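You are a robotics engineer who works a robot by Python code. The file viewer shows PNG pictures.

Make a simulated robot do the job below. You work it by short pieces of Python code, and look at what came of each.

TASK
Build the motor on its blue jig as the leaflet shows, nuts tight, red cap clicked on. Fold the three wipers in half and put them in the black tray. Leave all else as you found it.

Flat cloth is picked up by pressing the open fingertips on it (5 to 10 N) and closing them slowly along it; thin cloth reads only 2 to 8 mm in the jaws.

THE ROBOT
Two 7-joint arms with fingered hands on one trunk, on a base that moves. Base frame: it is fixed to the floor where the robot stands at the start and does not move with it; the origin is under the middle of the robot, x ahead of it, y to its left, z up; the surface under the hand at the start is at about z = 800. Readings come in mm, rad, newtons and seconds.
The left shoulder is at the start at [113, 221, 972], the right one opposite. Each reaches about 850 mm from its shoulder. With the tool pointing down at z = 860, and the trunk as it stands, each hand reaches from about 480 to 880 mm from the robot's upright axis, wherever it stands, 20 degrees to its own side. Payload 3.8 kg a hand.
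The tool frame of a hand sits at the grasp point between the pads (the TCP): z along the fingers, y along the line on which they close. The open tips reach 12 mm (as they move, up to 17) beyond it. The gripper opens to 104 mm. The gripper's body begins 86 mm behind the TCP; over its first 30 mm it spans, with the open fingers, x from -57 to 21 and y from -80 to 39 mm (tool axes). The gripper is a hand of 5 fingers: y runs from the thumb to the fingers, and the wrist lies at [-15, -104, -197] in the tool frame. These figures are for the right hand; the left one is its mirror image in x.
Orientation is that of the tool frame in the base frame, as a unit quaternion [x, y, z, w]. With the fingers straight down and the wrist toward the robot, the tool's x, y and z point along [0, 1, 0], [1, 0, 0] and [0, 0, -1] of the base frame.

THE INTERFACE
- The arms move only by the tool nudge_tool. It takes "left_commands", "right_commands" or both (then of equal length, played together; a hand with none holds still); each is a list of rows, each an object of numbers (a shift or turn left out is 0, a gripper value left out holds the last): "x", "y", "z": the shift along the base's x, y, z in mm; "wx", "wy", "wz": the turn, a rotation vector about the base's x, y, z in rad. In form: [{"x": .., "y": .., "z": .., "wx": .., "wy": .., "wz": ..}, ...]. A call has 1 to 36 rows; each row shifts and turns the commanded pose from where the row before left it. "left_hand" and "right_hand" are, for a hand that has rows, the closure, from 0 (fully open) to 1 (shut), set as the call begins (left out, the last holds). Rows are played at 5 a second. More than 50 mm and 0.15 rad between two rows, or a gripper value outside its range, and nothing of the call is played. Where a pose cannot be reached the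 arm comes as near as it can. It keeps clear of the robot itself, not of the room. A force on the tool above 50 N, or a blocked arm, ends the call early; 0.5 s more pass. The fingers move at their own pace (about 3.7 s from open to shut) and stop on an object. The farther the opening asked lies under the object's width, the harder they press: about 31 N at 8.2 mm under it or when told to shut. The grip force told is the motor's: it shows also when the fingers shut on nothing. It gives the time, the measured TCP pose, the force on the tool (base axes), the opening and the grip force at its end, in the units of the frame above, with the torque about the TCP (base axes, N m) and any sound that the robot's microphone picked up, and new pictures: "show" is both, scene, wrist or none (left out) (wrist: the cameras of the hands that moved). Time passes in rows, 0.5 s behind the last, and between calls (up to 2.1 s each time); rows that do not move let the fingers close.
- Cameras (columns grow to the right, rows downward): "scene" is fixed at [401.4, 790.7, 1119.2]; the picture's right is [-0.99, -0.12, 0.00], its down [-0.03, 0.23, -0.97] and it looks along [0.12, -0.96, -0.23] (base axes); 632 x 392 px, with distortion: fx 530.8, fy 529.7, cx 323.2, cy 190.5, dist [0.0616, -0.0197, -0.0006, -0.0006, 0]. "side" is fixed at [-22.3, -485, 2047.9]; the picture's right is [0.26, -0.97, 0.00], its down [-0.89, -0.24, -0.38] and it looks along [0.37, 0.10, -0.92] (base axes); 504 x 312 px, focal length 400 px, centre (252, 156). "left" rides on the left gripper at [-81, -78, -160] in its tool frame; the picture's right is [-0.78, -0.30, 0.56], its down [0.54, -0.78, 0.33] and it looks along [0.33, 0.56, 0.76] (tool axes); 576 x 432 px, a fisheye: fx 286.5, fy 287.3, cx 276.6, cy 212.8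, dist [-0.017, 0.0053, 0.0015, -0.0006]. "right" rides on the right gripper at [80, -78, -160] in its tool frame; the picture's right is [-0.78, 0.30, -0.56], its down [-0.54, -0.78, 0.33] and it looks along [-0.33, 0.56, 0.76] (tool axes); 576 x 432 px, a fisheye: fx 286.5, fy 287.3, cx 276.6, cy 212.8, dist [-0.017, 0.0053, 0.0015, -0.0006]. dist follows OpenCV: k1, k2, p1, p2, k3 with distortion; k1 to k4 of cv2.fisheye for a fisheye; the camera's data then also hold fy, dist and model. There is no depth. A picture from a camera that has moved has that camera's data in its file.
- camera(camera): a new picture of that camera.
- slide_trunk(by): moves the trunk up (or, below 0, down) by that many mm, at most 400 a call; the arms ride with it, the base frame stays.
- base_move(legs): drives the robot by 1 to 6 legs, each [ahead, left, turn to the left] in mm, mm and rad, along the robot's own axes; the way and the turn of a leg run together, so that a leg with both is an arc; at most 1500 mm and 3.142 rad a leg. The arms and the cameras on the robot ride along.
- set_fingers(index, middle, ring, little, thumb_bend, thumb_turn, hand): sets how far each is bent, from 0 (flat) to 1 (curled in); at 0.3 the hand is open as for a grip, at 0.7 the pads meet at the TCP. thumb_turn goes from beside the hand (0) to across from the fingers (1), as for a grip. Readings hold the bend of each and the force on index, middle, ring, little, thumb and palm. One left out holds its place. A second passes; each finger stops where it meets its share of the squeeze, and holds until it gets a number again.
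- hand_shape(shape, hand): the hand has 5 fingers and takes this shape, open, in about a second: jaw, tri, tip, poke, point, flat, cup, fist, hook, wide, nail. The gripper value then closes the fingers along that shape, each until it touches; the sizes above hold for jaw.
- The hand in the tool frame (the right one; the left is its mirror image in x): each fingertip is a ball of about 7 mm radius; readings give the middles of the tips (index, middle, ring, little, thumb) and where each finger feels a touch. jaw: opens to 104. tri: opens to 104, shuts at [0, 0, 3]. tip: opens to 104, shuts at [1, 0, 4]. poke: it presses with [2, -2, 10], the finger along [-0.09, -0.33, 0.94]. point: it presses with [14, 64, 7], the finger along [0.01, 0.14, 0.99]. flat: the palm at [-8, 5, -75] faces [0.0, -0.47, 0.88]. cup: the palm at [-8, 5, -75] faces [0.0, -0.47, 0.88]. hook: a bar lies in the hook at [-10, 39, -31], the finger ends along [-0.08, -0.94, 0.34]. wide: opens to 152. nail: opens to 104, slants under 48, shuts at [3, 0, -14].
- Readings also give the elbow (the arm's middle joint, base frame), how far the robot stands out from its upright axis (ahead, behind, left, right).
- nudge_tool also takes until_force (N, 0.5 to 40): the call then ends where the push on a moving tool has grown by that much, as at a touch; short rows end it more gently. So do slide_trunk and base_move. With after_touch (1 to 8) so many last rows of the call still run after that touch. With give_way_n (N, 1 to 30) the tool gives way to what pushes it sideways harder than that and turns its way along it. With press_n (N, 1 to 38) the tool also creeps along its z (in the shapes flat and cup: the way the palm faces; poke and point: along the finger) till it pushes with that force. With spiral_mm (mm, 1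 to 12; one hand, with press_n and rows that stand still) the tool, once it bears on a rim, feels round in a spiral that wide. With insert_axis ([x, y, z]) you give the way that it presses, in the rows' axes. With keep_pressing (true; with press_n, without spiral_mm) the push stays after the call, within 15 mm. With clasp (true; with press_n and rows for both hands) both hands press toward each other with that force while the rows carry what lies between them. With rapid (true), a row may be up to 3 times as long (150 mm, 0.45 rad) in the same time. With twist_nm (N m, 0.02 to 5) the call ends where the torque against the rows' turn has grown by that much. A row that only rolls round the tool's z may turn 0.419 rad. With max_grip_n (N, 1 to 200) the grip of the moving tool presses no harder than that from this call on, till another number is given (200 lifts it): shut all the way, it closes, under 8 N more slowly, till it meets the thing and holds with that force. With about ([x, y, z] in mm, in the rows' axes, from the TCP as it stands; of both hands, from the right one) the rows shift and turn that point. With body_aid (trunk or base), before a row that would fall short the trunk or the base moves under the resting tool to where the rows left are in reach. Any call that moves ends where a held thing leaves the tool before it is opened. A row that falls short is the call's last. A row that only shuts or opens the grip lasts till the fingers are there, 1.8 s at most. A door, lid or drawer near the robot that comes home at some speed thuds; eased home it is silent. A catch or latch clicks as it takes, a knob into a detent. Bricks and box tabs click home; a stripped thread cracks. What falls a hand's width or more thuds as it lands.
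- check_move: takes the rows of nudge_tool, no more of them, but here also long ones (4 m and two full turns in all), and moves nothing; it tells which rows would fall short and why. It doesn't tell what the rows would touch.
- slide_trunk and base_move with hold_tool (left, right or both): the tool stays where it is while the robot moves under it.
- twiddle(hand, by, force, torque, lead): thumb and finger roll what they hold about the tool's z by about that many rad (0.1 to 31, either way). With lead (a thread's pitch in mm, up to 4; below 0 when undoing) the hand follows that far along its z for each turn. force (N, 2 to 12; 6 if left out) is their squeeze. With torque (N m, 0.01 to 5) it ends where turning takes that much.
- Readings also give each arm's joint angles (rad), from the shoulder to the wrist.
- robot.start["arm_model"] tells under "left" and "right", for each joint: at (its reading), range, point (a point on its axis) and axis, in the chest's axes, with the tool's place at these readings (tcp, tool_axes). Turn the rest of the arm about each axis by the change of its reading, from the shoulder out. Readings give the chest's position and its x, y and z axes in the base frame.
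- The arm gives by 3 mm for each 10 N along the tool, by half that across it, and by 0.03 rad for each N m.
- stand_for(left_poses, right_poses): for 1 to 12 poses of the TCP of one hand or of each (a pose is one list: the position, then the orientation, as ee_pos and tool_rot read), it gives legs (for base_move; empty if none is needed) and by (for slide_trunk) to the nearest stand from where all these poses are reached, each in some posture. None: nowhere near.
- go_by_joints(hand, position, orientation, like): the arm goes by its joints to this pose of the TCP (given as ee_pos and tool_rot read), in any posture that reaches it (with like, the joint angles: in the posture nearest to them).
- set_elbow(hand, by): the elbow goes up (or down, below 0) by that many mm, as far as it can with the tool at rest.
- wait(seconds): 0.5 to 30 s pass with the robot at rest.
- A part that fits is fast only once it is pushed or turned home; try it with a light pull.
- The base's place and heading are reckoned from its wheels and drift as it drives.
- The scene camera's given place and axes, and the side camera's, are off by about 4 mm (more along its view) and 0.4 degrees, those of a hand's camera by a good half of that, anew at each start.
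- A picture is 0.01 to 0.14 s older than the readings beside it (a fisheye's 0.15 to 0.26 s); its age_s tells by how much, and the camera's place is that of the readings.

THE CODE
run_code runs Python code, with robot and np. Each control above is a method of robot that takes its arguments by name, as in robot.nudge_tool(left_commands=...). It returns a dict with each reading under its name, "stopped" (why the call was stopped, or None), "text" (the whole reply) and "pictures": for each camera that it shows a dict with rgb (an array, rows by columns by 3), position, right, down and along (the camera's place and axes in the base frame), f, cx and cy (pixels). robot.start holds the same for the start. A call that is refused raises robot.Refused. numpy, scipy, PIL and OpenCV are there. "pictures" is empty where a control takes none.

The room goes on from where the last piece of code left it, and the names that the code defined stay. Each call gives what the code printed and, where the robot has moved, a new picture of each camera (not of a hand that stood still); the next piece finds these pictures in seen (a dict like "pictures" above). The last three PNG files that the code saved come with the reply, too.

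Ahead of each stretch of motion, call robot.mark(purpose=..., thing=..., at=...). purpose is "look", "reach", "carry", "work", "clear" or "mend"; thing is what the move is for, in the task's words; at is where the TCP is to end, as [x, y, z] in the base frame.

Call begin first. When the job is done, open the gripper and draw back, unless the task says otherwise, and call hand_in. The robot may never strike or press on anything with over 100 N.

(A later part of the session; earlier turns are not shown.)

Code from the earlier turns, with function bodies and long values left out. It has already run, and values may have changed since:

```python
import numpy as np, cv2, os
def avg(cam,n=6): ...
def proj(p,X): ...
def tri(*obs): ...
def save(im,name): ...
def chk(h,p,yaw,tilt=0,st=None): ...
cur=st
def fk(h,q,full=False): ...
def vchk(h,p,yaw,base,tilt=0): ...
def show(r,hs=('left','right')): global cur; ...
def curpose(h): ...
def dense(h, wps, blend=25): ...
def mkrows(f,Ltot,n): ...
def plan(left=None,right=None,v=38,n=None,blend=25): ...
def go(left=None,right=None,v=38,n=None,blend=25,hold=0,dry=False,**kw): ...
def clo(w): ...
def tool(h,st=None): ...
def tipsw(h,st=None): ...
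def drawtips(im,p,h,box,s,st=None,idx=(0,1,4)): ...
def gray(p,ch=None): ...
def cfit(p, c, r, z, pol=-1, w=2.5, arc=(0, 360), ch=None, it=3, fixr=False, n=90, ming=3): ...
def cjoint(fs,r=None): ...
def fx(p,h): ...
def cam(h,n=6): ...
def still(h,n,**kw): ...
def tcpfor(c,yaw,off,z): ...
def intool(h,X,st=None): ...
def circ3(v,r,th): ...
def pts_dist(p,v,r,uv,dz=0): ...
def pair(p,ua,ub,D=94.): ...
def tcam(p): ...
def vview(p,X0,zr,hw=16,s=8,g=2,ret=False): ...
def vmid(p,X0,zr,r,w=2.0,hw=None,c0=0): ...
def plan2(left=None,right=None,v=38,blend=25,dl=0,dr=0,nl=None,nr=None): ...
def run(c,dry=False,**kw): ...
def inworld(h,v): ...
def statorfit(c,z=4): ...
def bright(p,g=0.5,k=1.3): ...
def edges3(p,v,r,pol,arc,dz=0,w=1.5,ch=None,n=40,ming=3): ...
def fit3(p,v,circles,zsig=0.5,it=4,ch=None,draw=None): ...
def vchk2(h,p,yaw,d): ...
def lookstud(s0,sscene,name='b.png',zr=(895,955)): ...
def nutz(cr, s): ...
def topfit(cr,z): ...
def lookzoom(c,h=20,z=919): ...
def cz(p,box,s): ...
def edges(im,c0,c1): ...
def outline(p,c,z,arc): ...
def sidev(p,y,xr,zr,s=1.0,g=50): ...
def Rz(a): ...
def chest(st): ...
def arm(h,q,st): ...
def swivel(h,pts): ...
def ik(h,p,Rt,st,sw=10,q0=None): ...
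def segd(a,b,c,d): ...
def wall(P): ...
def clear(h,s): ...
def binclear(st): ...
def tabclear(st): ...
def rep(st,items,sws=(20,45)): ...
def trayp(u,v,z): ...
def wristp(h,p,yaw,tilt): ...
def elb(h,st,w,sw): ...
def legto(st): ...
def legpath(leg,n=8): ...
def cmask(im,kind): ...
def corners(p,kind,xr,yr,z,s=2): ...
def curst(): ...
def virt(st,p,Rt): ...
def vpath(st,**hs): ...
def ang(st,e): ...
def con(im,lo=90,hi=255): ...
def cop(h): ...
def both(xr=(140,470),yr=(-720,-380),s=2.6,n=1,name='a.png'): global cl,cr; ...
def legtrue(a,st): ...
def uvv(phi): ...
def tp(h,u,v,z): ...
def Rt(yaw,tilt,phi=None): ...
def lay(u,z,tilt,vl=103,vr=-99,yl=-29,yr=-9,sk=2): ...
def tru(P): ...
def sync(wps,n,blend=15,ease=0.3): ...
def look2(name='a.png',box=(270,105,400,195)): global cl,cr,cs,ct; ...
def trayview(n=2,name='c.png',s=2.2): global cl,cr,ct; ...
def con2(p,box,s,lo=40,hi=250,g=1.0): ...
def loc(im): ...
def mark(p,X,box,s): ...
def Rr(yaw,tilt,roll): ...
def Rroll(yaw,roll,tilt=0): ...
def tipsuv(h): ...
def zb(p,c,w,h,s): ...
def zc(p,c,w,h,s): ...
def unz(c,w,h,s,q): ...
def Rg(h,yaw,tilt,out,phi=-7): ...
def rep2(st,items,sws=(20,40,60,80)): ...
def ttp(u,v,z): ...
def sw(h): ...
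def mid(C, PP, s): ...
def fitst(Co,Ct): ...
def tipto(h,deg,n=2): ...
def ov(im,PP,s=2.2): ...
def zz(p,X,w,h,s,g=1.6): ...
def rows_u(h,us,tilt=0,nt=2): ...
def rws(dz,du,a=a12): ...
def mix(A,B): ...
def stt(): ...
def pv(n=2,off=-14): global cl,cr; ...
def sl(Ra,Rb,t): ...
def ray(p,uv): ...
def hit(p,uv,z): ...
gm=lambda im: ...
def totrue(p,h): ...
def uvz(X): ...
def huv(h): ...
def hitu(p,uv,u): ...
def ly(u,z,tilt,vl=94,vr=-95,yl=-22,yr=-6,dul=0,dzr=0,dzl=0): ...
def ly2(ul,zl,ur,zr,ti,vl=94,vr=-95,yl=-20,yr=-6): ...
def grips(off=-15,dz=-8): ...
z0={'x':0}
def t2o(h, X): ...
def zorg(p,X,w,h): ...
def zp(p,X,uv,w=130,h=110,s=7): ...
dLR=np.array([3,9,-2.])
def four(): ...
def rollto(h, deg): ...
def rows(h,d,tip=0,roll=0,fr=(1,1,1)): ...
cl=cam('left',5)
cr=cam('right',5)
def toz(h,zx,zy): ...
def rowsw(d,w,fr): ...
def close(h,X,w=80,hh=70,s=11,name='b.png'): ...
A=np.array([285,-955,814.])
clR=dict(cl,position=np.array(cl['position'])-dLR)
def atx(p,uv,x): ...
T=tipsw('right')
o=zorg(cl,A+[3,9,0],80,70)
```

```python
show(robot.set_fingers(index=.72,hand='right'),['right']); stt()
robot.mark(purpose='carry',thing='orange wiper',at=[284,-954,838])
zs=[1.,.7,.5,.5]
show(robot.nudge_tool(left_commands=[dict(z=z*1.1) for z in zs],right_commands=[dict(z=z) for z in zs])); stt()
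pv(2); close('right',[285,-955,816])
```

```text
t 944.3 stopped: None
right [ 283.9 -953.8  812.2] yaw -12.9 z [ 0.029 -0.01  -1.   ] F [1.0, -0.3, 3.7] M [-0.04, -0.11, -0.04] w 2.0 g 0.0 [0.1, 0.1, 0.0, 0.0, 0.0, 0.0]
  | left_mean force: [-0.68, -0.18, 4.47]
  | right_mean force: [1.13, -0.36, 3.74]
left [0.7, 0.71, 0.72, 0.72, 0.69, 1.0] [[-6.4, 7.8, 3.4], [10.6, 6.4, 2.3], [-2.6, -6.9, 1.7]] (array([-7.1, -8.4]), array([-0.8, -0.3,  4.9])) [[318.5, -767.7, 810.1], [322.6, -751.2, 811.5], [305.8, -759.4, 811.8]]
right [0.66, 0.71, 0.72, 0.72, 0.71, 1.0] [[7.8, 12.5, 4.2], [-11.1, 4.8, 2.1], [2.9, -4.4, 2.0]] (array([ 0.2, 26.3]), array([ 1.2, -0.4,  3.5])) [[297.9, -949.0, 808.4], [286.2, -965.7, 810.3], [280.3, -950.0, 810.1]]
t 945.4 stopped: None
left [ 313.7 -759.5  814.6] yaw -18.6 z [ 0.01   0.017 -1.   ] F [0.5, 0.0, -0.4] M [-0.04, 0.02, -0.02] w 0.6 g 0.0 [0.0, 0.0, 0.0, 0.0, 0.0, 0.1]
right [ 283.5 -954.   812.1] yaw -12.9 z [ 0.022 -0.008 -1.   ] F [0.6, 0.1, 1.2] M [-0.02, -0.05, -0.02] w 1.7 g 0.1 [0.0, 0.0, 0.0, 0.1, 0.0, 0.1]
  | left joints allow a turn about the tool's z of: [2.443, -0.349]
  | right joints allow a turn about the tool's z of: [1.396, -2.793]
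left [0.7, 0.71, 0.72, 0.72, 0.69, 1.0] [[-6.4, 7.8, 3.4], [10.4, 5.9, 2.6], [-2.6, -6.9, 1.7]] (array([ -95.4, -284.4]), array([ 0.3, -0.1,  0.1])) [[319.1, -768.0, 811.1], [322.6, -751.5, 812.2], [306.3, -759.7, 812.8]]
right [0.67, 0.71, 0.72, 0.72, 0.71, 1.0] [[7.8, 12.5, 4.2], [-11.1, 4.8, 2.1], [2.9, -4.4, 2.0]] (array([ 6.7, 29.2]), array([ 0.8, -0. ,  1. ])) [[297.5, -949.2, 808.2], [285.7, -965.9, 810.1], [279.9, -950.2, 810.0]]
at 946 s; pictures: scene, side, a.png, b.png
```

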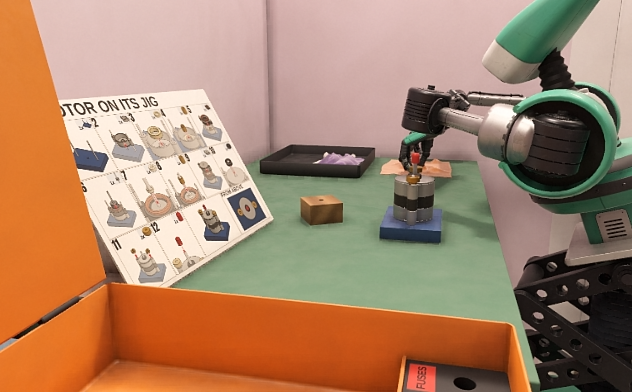

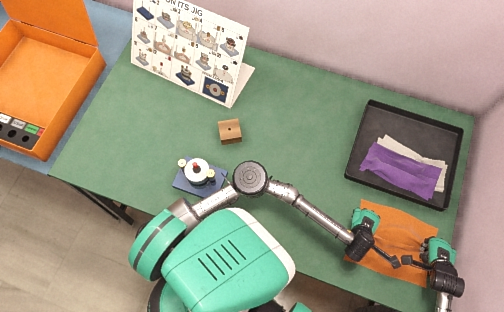

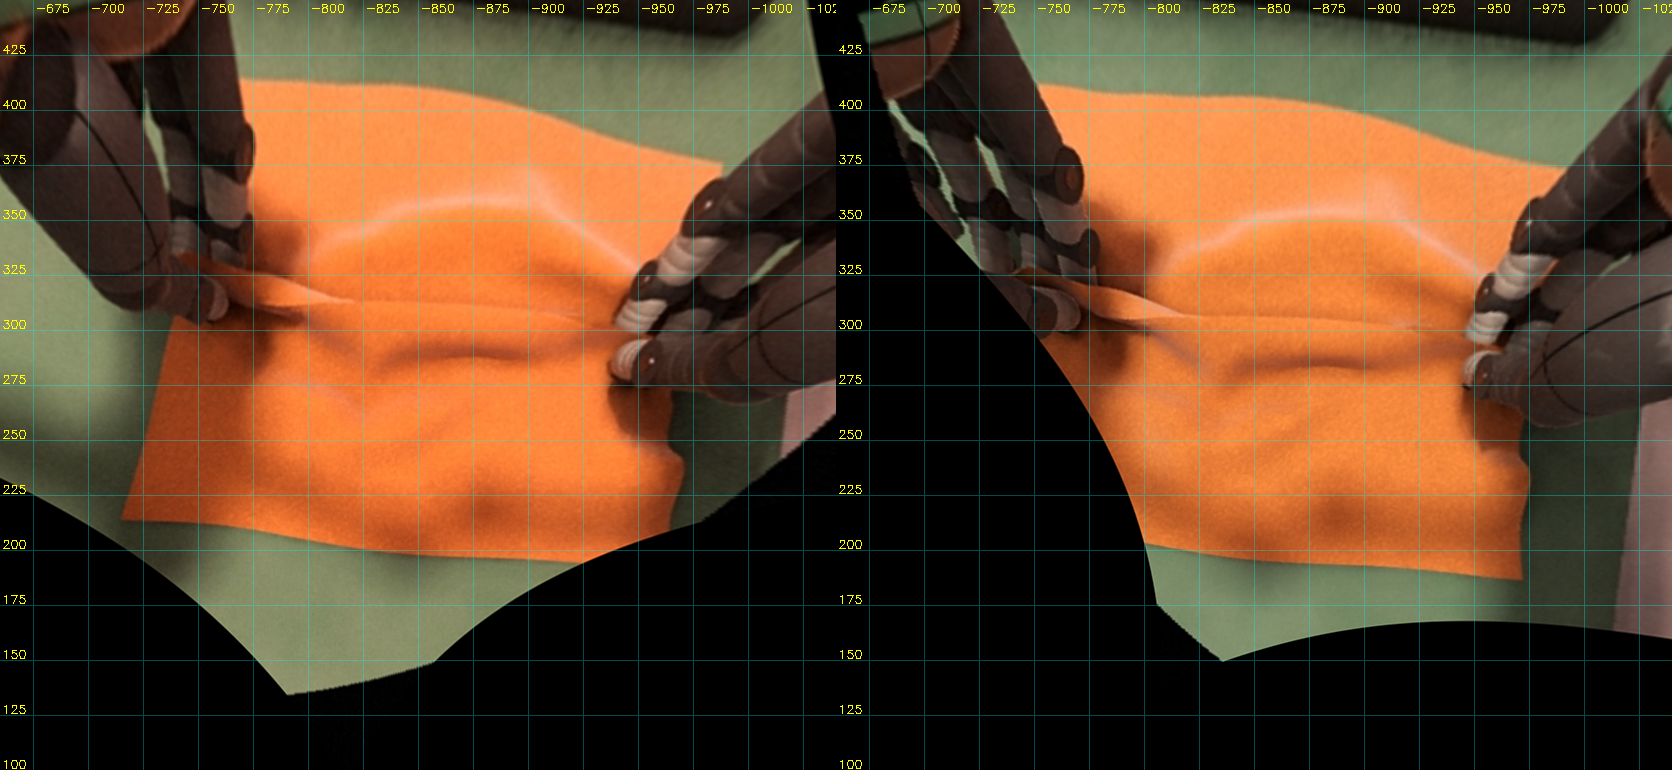

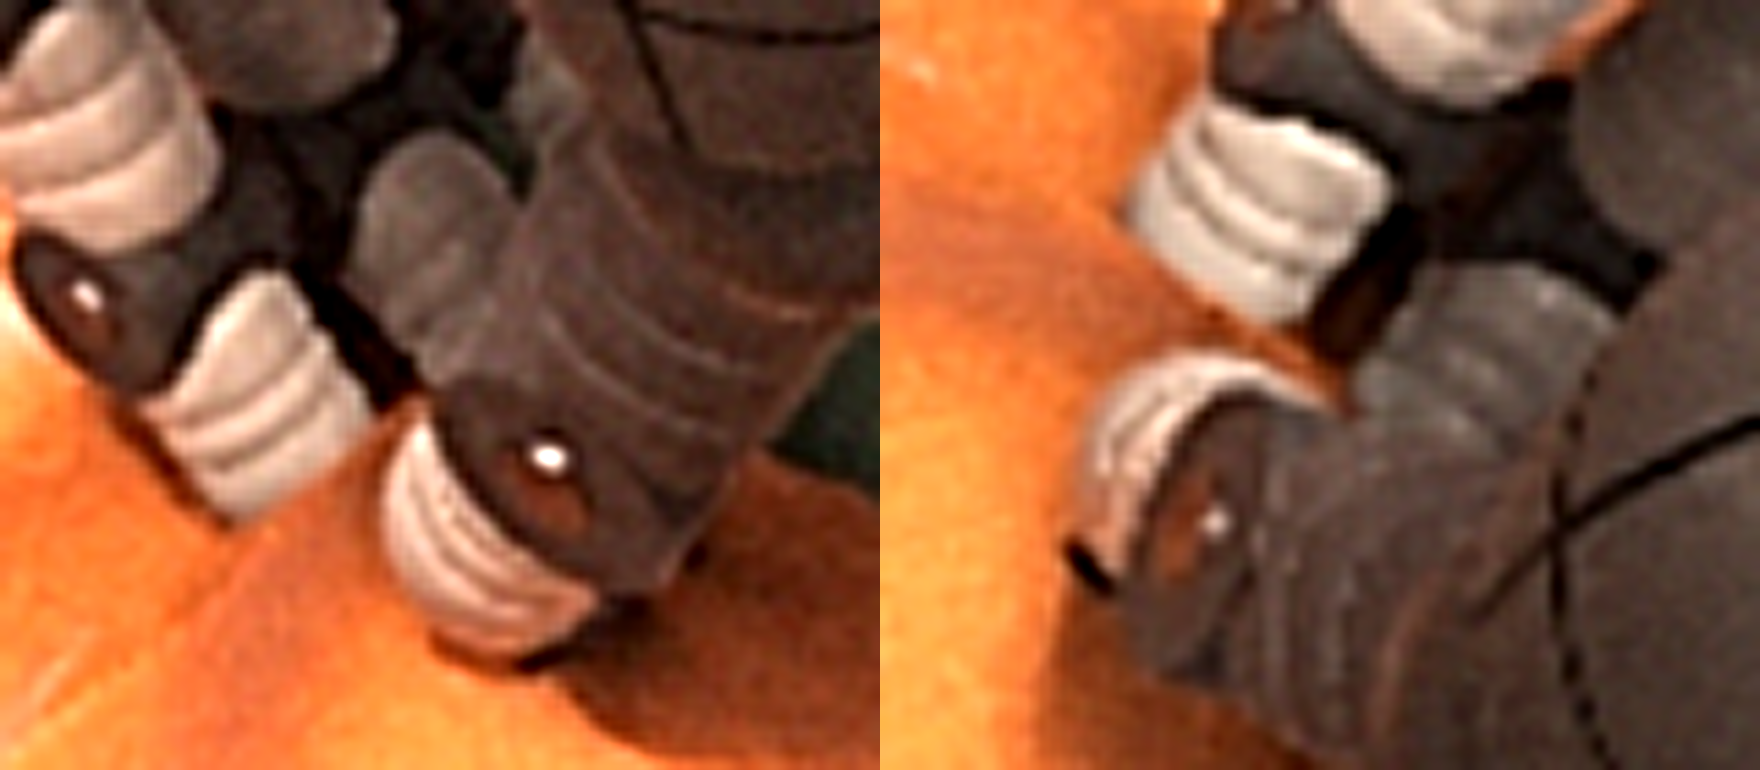

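```python
zs=[.7,1,1.8,3,4,5,5,4,2.5]; fr=np.array(zs)/sum(zs)
show(robot.nudge_tool(left_commands=[dict(z=z*.92,y=-1.5*f,x=-.2*f) for z,f in zip(zs,fr)],right_commands=[dict(z=z,y=1.5*f,x=.2*f) for z,f in zip(zs,fr)])); stt()
XL=np.array(cur['left_ee_pos'])+[0,0,-3]; XR=np.array(cur['right_ee_pos'])+[0,0,-3]; pv(2); four()
```

```text
t 947.7 stopped: None
left [ 313.7 -761.   838.8] yaw -18.6 z [ 0.013  0.017 -1.   ] F [0.3, 0.0, -0.6] M [-0.03, -0.01, -0.03] w 0.6 g 0.0 [0.0, 0.0, 0.1, 0.1, 0.0, 0.0]
right [ 283.7 -952.4  838.9] yaw -12.9 z [ 0.023 -0.007 -1.   ] F [-0.2, 0.5, 0.0] M [-0.07, -0.03, -0.05] w 1.3 g 0.0 [0.0, 0.1, 0.0, 0.0, 0.1, 0.0]
  | left joints allow a turn about the tool's z of: [2.269, -0.349]
  | right joints allow a turn about the tool's z of: [1.396, -1.745]
left [0.7, 0.71, 0.72, 0.72, 0.69, 1.0] [[-6.4, 7.8, 3.4], [10.4, 5.9, 2.6], [-2.6, -6.9, 1.7]] (array([-94.8,  31.8]), array([ 0.1, -0.1, -0.1])) [[319.1, -769.5, 835.3], [322.6, -753.0, 836.4], [306.4, -761.2, 837.0]]
right [0.67, 0.71, 0.72, 0.72, 0.71, 1.0] [[7.0, 10.5, 4.4], [-11.1, 4.8, 2.1], [2.9, -4.4, 2.0]] (array([ 232.5, -104.6]), array([ 0. ,  0.4, -0.2])) [[295.6, -948.0, 834.7], [285.9, -964.3, 836.9], [280.1, -948.6, 836.8]]
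at 948 s; pictures: scene, right, left, side, a.png, b.png
```

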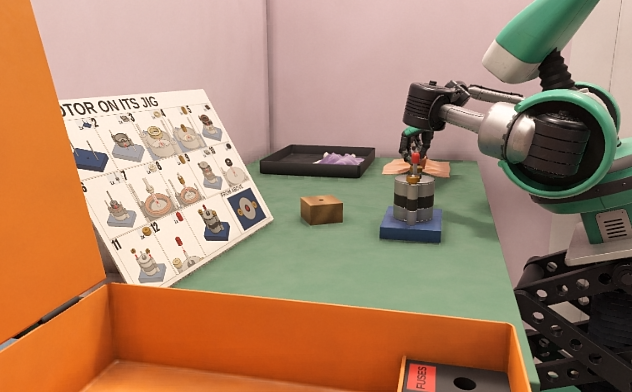

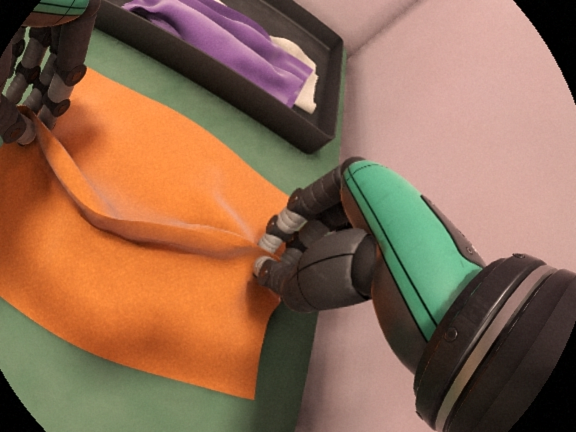

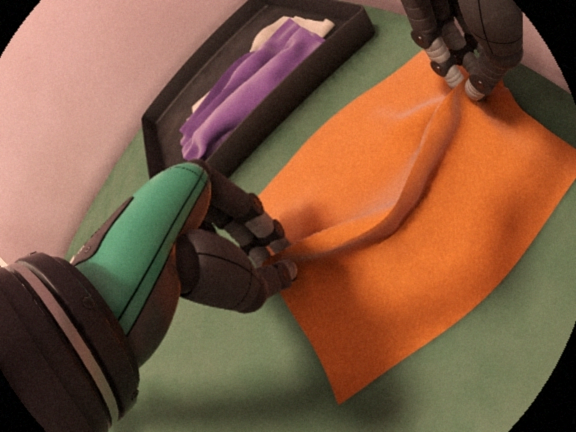

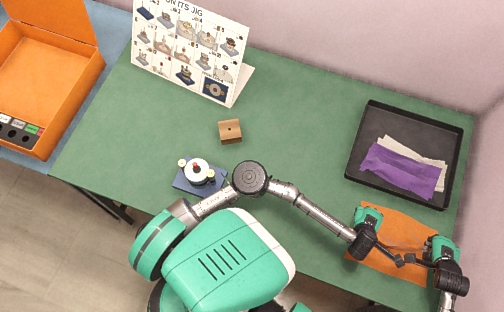

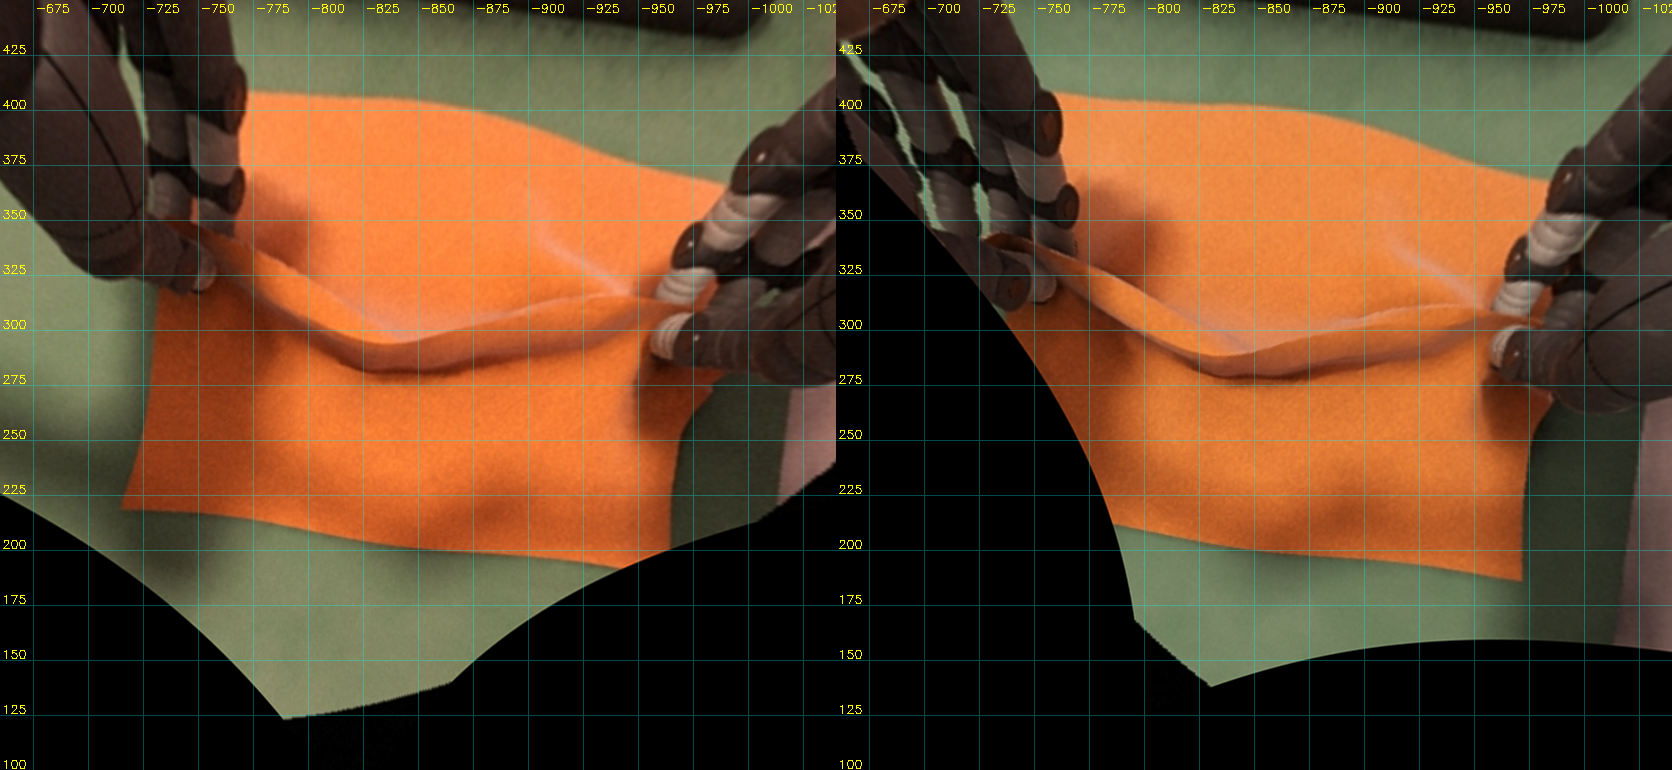

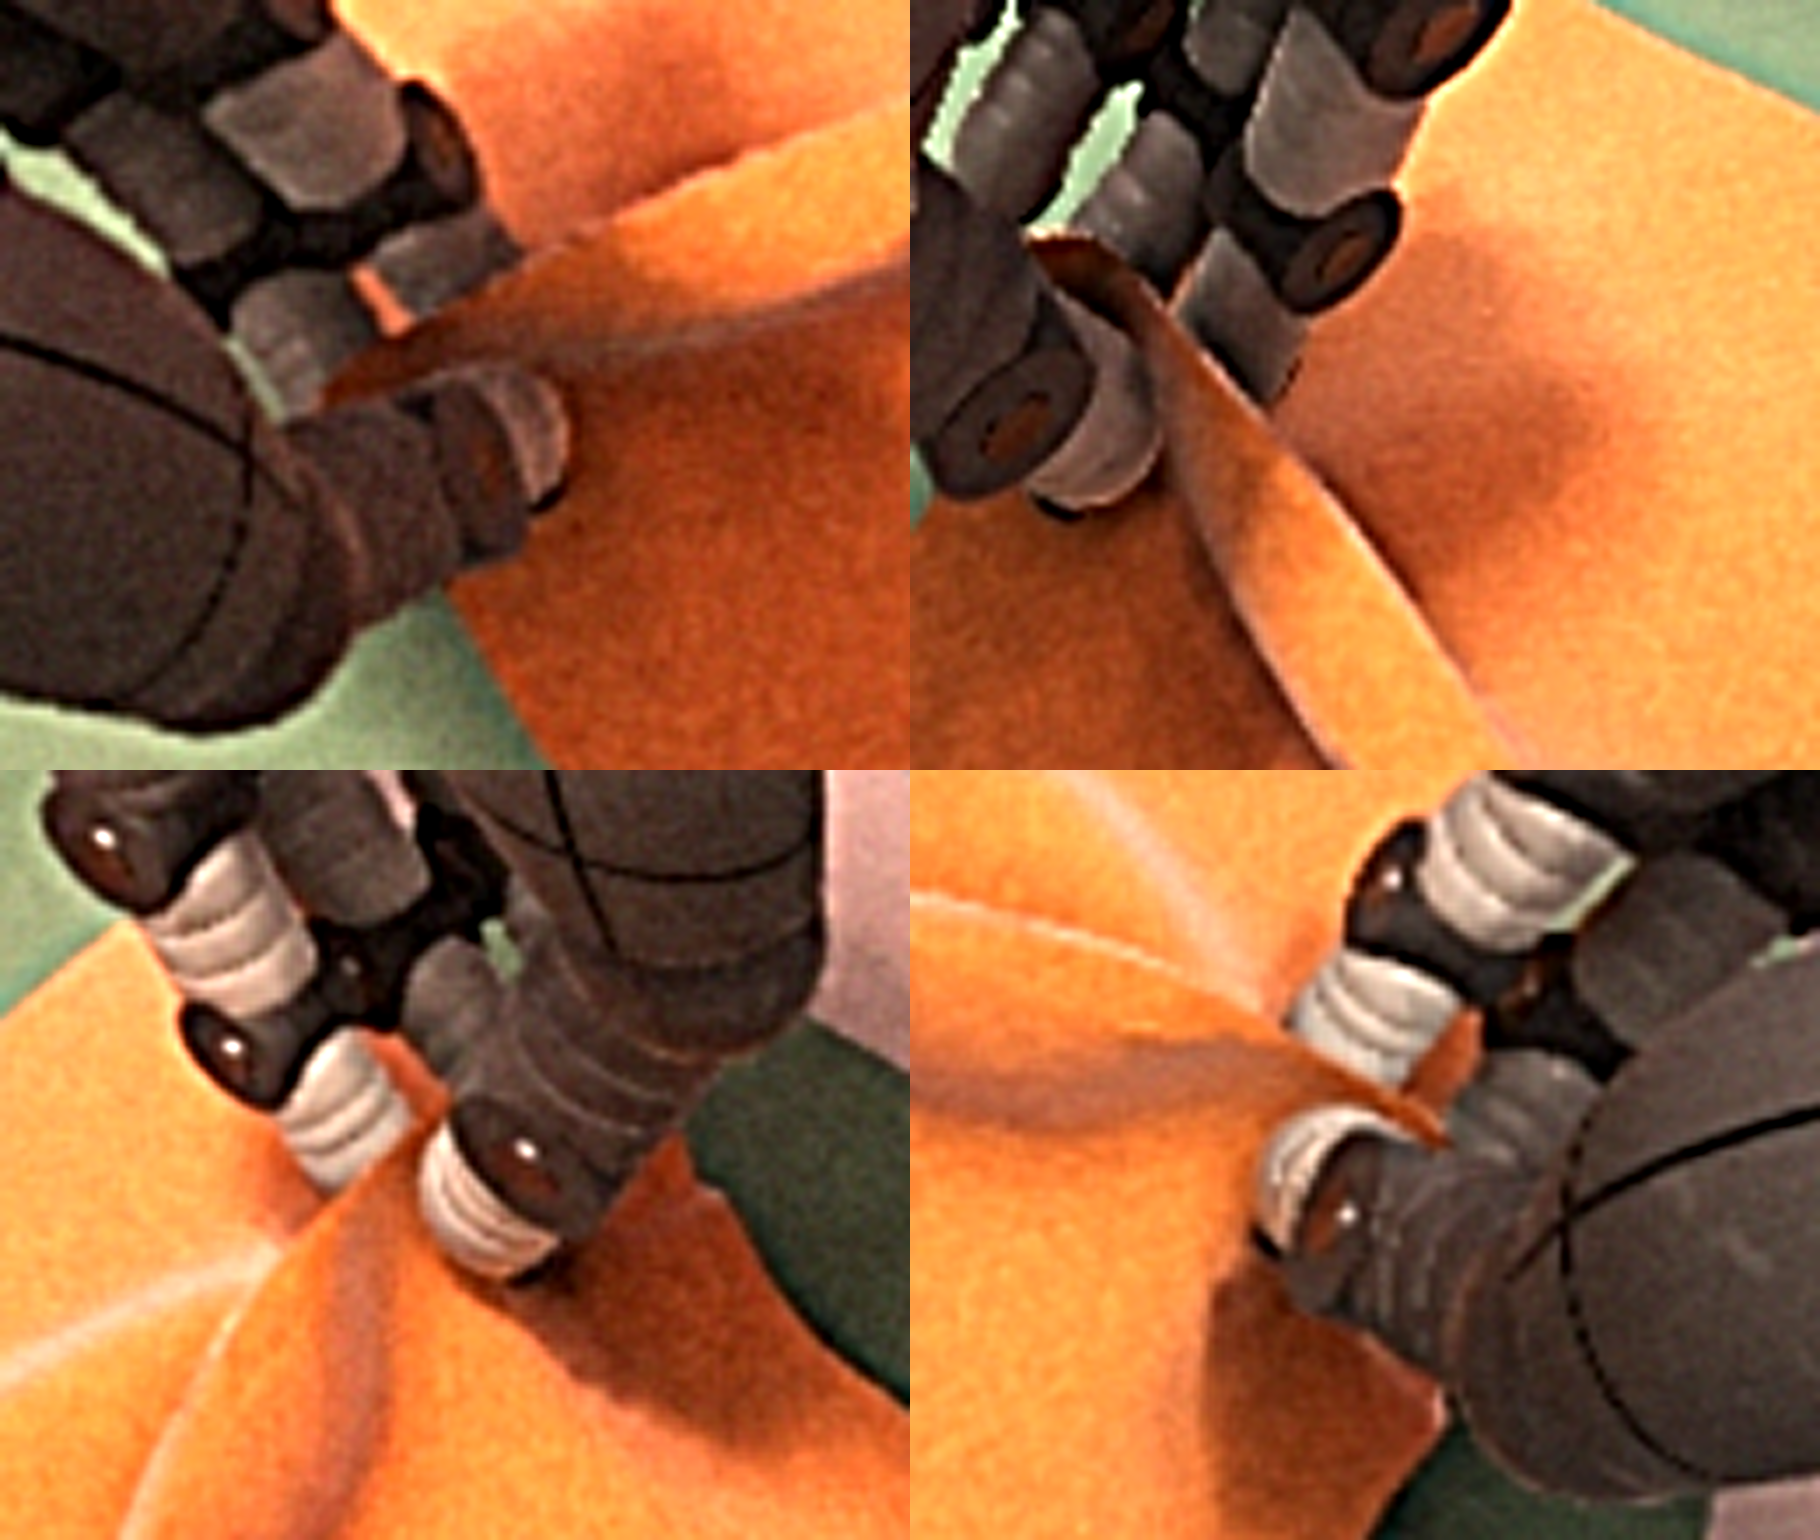

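```python
robot.mark(purpose='carry',thing='orange wiper',at=[300,-956,968])
pL,RL=curpose('left'); pR,RR=curpose('right')
w=[((pL+[0,2,85],Rt(-19,2)),(pR+[2,-2,85],Rt(-11,2))),((pL+[10,1,130],Rt(-19,6)),(pR+[14,-4,130],Rt(-10,6)))]
c=sync(w,16,blend=15,ease=.3)
print(np.linalg.norm(w[1][0][0]-w[1][1][0]))
run(c,dry=True)
```

```text
198.1135280590399
CHECK 16 every row is in reach
left fingertips at the last pose, as now bent (base frame): [[330.0, -768.0, 967.0], [333.0, -752.0, 968.0], [335.0, -735.0, 973.0], [340.0, -723.0, 985.0], [317.0, -759.0, 966.0]]
right fingertips at the last pose, as now bent (base frame): [[310.0, -952.0, 966.0], [301.0, -968.0, 967.0], [296.0, -984.0, 972.0], [295.0, -997.0, 983.0], [293.0, -953.0, 967.0]]
at 948 s; pictures: scene, side
```

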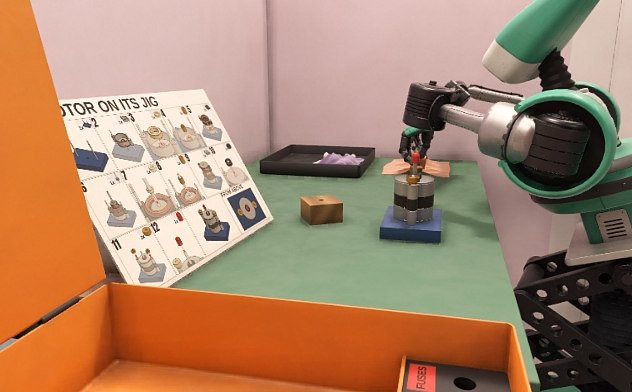

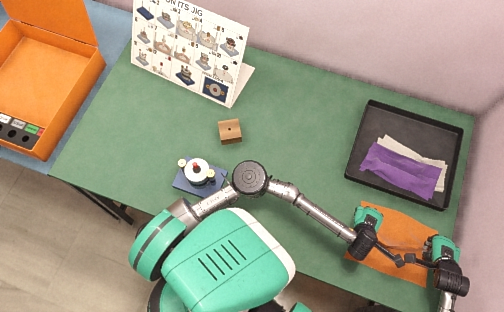

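```python
st=curst(); print(st,sw('left'),sw('right'))
for k,h in enumerate(('left','right')):
    for p_,R_ in [curpose(h)]+[x[k] for x in w]:
        for d in (0,-10,10):
            s=ik(h,np.array(p_,float),R_,st,sw(h)+d); print(h,np.round(p_),int(s['sw']),'err %.0f'%s['err'],s['pts'][3].round(),clear(h,s))
```

```text
(-75.5, -361.8, np.float64(-23.376678041337588)) 8.3 -8.4
left [ 314. -761.  839.] 8 err 0 [ 320. -404. 1024.] {'up-mot': 112, 'elb-mot': 116, 'fore-mot': 161}
left [ 314. -761.  839.] -1 err 0 [ 322. -407.  996.] {'up-mot': 108, 'elb-mot': 110, 'fore-mot': 155}
left [ 314. -761.  839.] 18 err 0 [ 313. -402. 1052.] {'up-mot': 120, 'elb-mot': 126, 'fore-mot': 171}
left [ 314. -759.  924.] 8 err 0 [ 311. -401. 1060.] {'up-mot': 122, 'elb-mot': 130, 'fore-mot': 175}
left [ 314. -759.  924.] -1 err 0 [ 314. -408. 1034.] {'up-mot': 118, 'elb-mot': 124, 'fore-mot': 169}
left [ 314. -759.  924.] 18 err 0 [ 303. -395. 1086.] {'up-mot': 128, 'elb-mot': 140, 'fore-mot': 185}
left [ 324. -760.  969.] 8 err 0 [ 301. -402. 1076.] {'up-mot': 129, 'elb-mot': 141, 'fore-mot': 186}
left [ 324. -760.  969.] -1 err 0 [ 304. -411. 1052.] {'up-mot': 126, 'elb-mot': 135, 'fore-mot': 180}
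left [ 324. -760.  969.] 18 err 0 [ 293. -395. 1100.] {'up-mot': 135, 'elb-mot': 151, 'fore-mot': 196}
right [ 284. -952.  839.] -8 err 0 [-144. -891.  964.] {'elbow-wall': 12, 'wrist-wall': 11, 'hand-wall': 9}
right [ 284. -952.  839.] -18 err 0 [-133. -891.  925.] {'elbow-wall': 14, 'wrist-wall': 11, 'hand-wall': 9}
right [ 284. -952.  839.] -4 err 0 [-146. -890.  979.] {'elbow-wall': 13, 'wrist-wall': 11, 'hand-wall': 9}
right [ 286. -954.  924.] -8 err 0 [-131. -893. 1005.] {'elbow-wall': 12, 'wrist-wall': 5, 'hand-wall': 8}
right [ 286. -954.  924.] -18 err 0 [-117. -898.  970.] {'elbow-wall': 8, 'wrist-wall': 5, 'hand-wall': 8}
right [ 286. -954.  924.] 1 err 0 [-140. -883. 1041.] {'elbow-wall': 21, 'wrist-wall': 5, 'hand-wall': 8}
right [ 298. -956.  969.] -8 err 0 [-124. -891. 1024.] {'elbow-wall': 14, 'wrist-wall': 3, 'hand-wall': 8}
right [ 298. -956.  969.] -18 err 0 [-109. -899.  991.] {'elbow-wall': 8, 'wrist-wall': 3, 'hand-wall': 8}
right [ 298. -956.  969.] 1 err 0 [-135. -880. 1058.] {'elbow-wall': 24, 'wrist-wall': 3, 'hand-wall': 8}
at 948 s; pictures: none, as the robot has not moved
```

```python
w=[((pL+[2,10,85],Rt(-19,2)),(pR+[4,6,85],Rt(-12,2))),((pL+[16,14,132],Rt(-19,7)),(pR+[20,9,132],Rt(-11,7)))]
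robot.mark(purpose='carry',thing='orange wiper',at=list(w[1][1][0]))
run(sync(w,16,blend=15,ease=.3)); stt()
cl=cam('left',3); cr=cam('right',3)
save(np.hstack([cv2.resize(gm(cl['rgb']),None,fx=1.6,fy=1.6,interpolation=cv2.INTER_CUBIC),cv2.resize(gm(cr['rgb']),None,fx=1.6,fy=1.6,interpolation=cv2.INTER_CUBIC)]),'a.png')
XL=np.array(cur['left_ee_pos'])+[0,0,-3]; XR=np.array(cur['right_ee_pos'])+[0,0,-3]; four()
save(cv2.resize(avg('scene',4)['rgb'][70:200,340:500],None,fx=7,fy=7,interpolation=cv2.INTER_CUBIC),'c.png')
```

```text
t 951.5 stopped: None
left [ 330.3 -747.   971. ] yaw -19.0 z [ 0.118 -0.014 -0.993] F [0.2, -0.2, -0.3] M [0.0, 0.0, -0.01] w 0.6 g 0.0 [0.1, 0.0, 0.0, 0.0, 0.0, 0.0]
right [ 303.6 -943.4  970.2] yaw -11.3 z [ 0.116 -0.013 -0.993] F [-0.2, 0.3, -0.2] M [-0.04, -0.05, -0.04] w 1.3 g 0.1 [0.0, 0.0, 0.1, 0.0, 0.0, 0.0]
  | left joints allow a turn about the tool's z of: [2.269, -0.175]
  | right joints allow a turn about the tool's z of: [2.618, -1.396]
left [0.7, 0.71, 0.72, 0.72, 0.69, 1.0] [[-6.2, 8.4, 4.2], [10.4, 5.9, 2.6], [-2.6, -6.9, 1.7]] (array([ 173.1, -111.7]), array([ 0. , -0.3,  0.2])) [[336.7, -755.6, 967.6], [339.5, -739.1, 969.4], [323.2, -747.3, 968.4]]
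right [0.67, 0.71, 0.72, 0.72, 0.71, 1.0] [[7.0, 10.5, 4.4], [-11.1, 4.8, 2.1], [2.9, -4.4, 2.0]] (array([ 34.4, -82.8]), array([ 0. ,  0.2, -0.4])) [[315.7, -938.6, 967.1], [306.4, -955.2, 968.6], [300.1, -939.7, 967.7]]
at 952 s; pictures: scene, right, left, side, a.png, b.png, c.png
```

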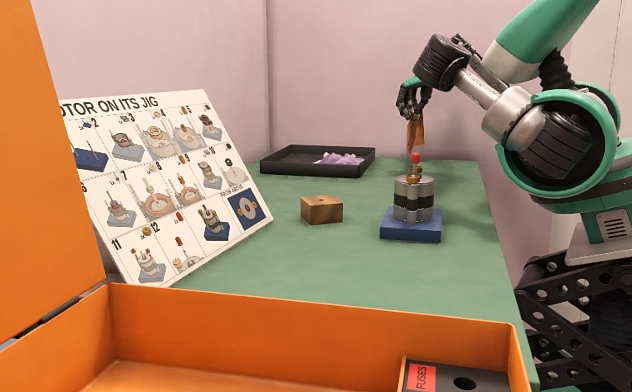

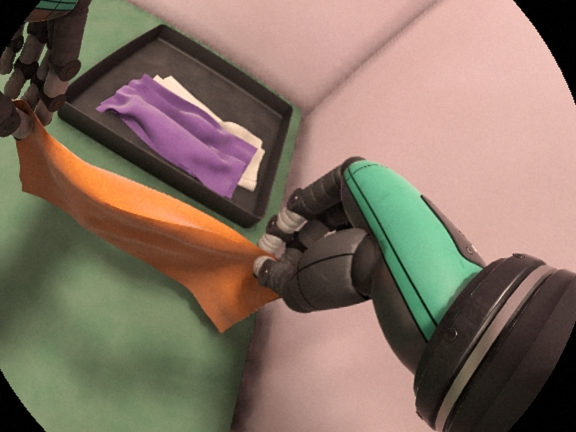

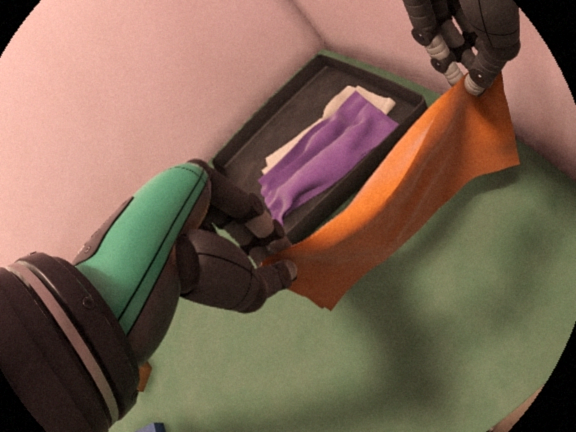

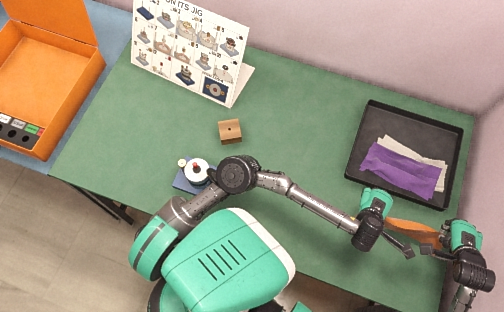

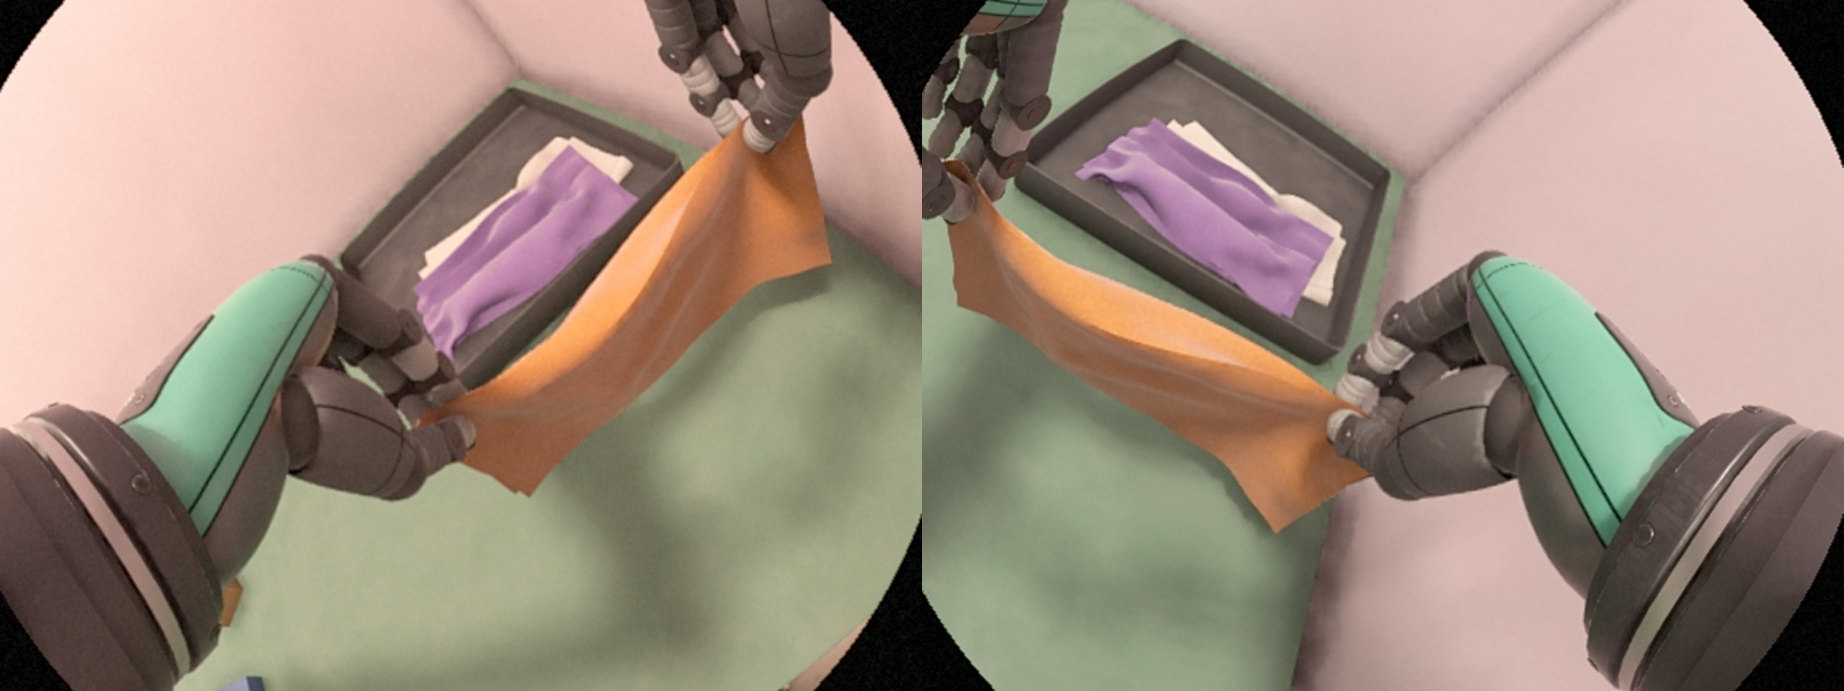

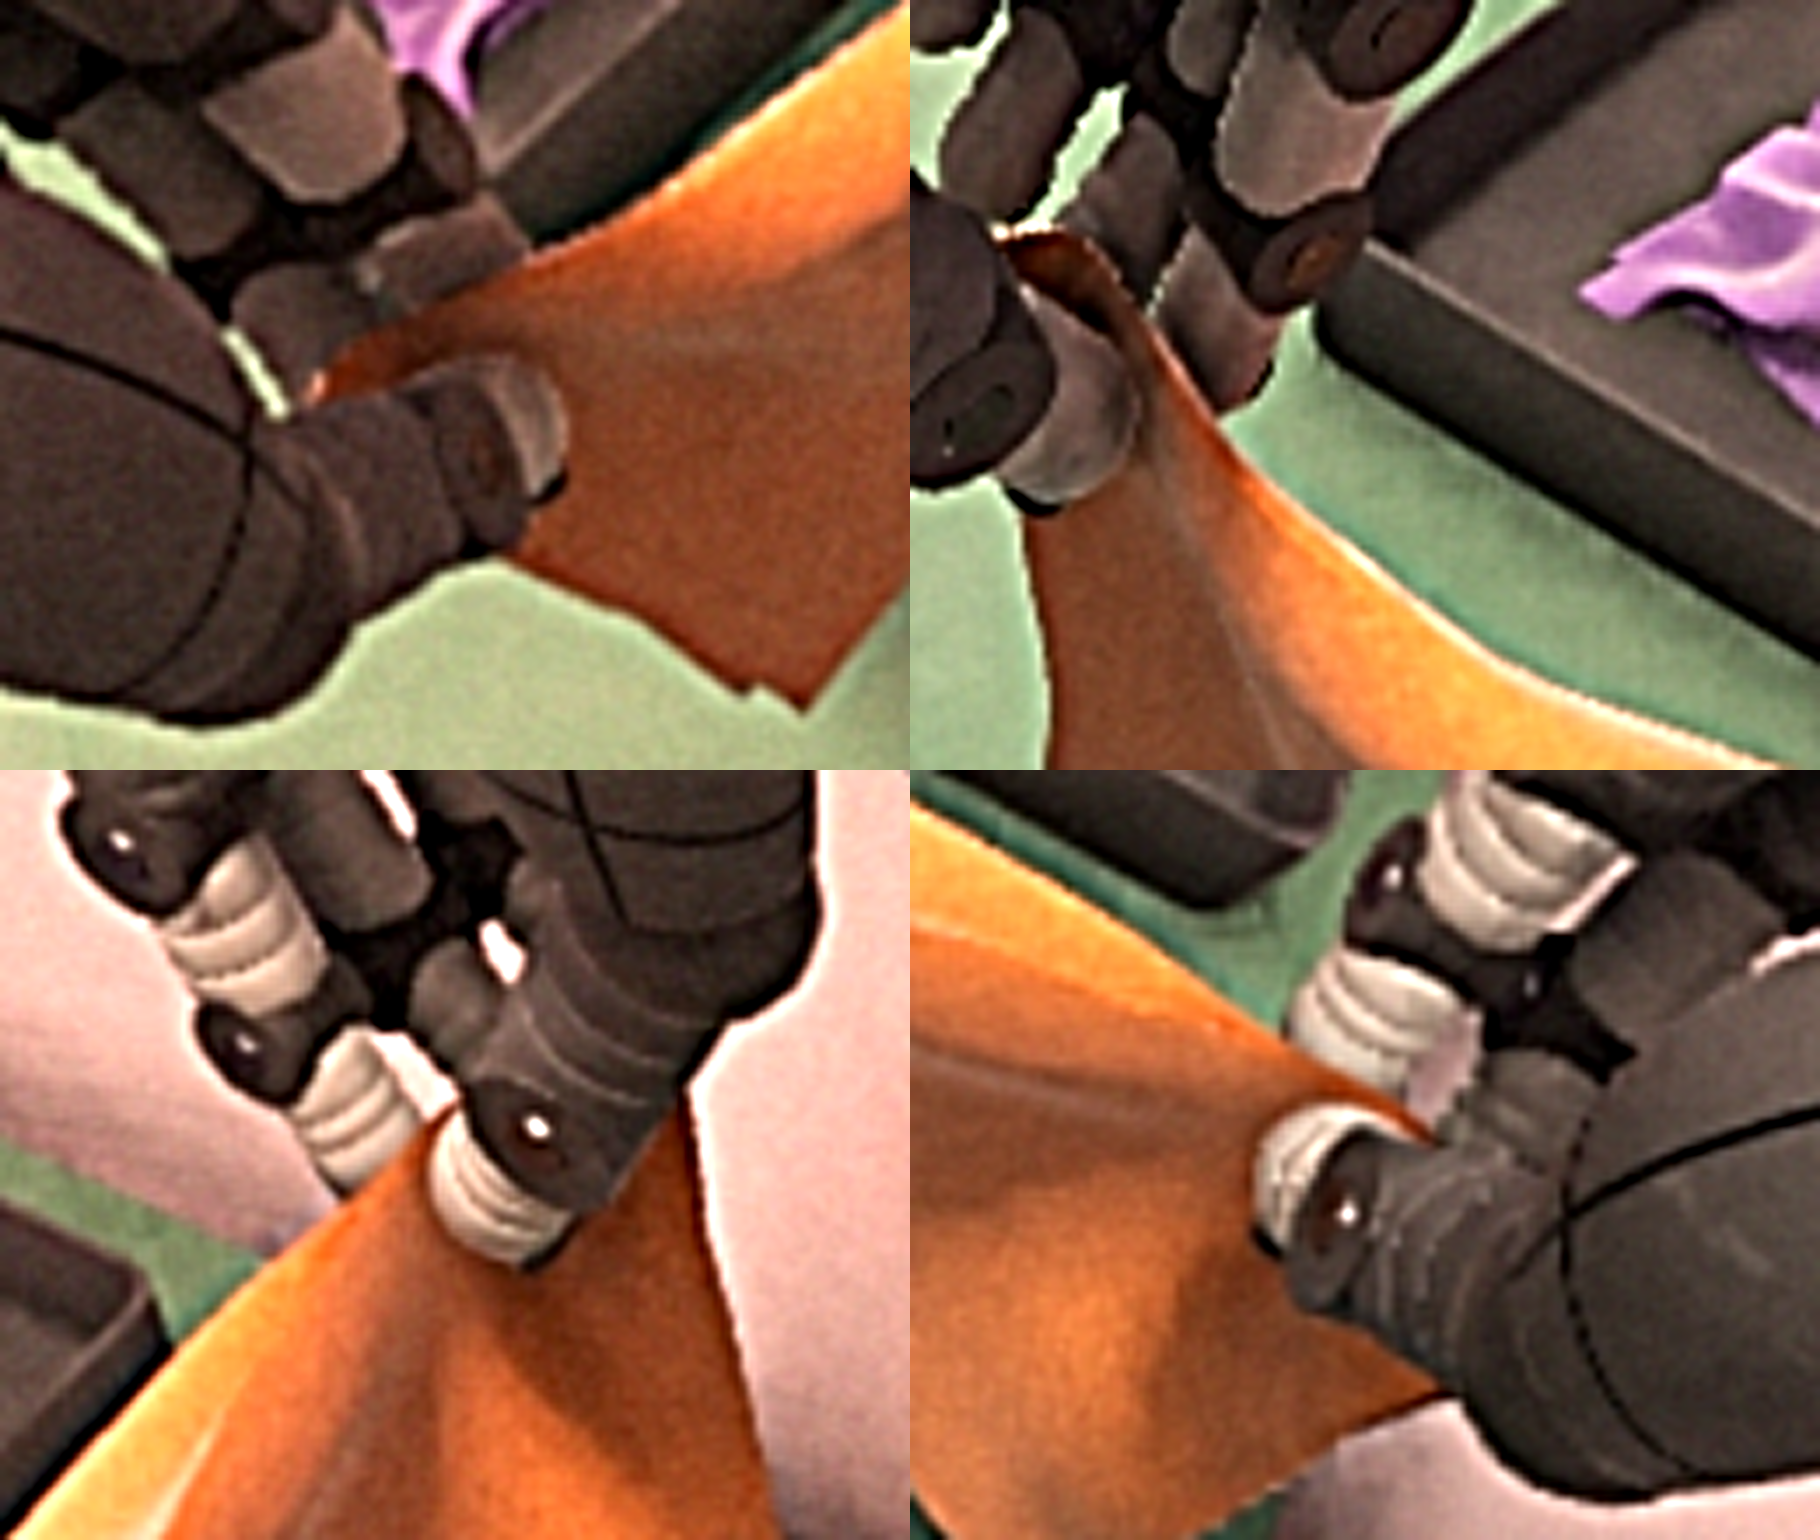

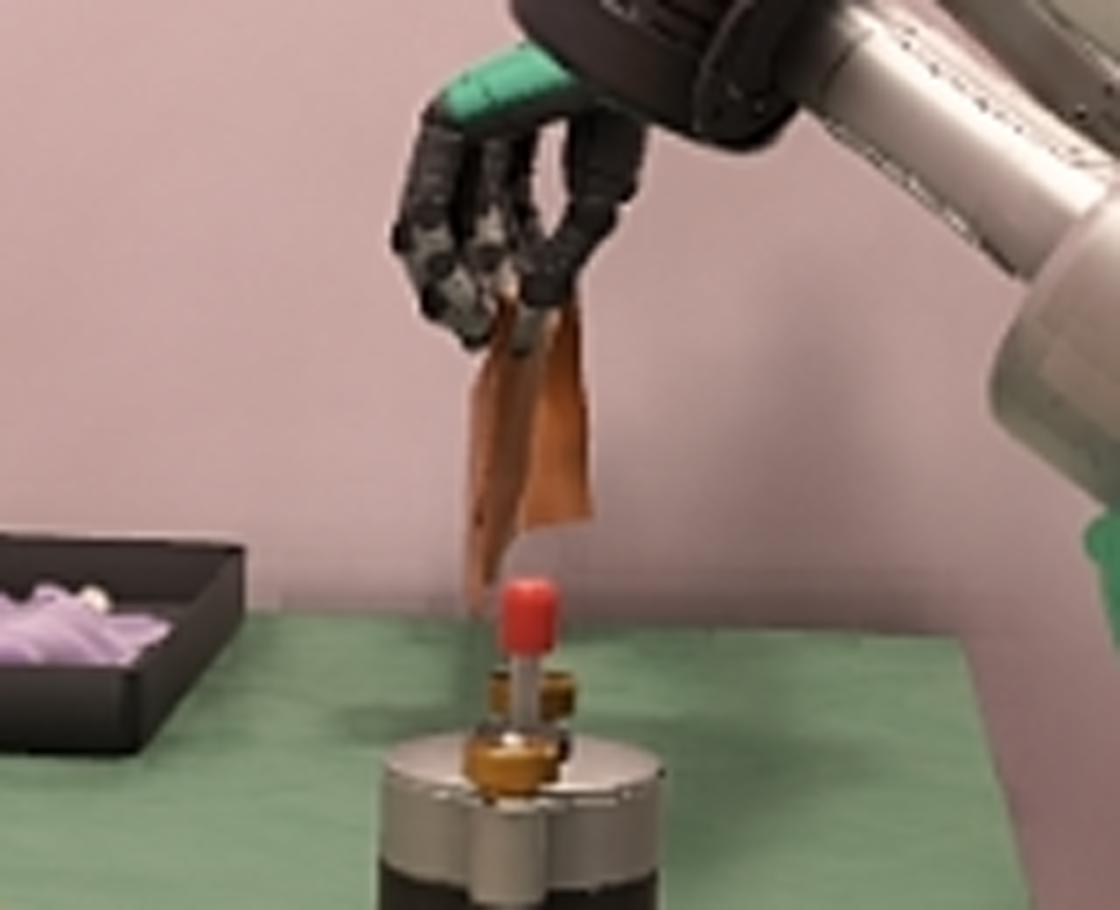

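```python
crL=dict(cr,position=np.array(cr['position'])+dLR)
q=lambda u,v:np.array([(u+.5)/1.6-.5,(v+.5)/1.6-.5])
print('left corner',tri((cl,q(528,495)),(crL,q(36,305))))
print('right corner',tri((cl,q(831,262)),(crL,q(356,531))))
print('hem mid',tri((cl,q(762,283)),(crL,q(290,455))))
print(huv('left'),huv('right'))
trayview(3)
```

```text
left corner (array([ 332.8, -723. ,  857.5]), [[0.3, -0.1], [-0.2, -0.3]])
right corner (array([ 271.1, -953.2,  863. ]), [[-1.3, -0.6], [-0.0, 1.5]])
hem mid (array([ 286.3, -890.8,  915.5]), [[-4.1, -2.4], [-0.7, 5.0]])
[-281.6   73.9  971. ] [-280.2 -115.   968.2]
at 952 s; pictures: c.png
```

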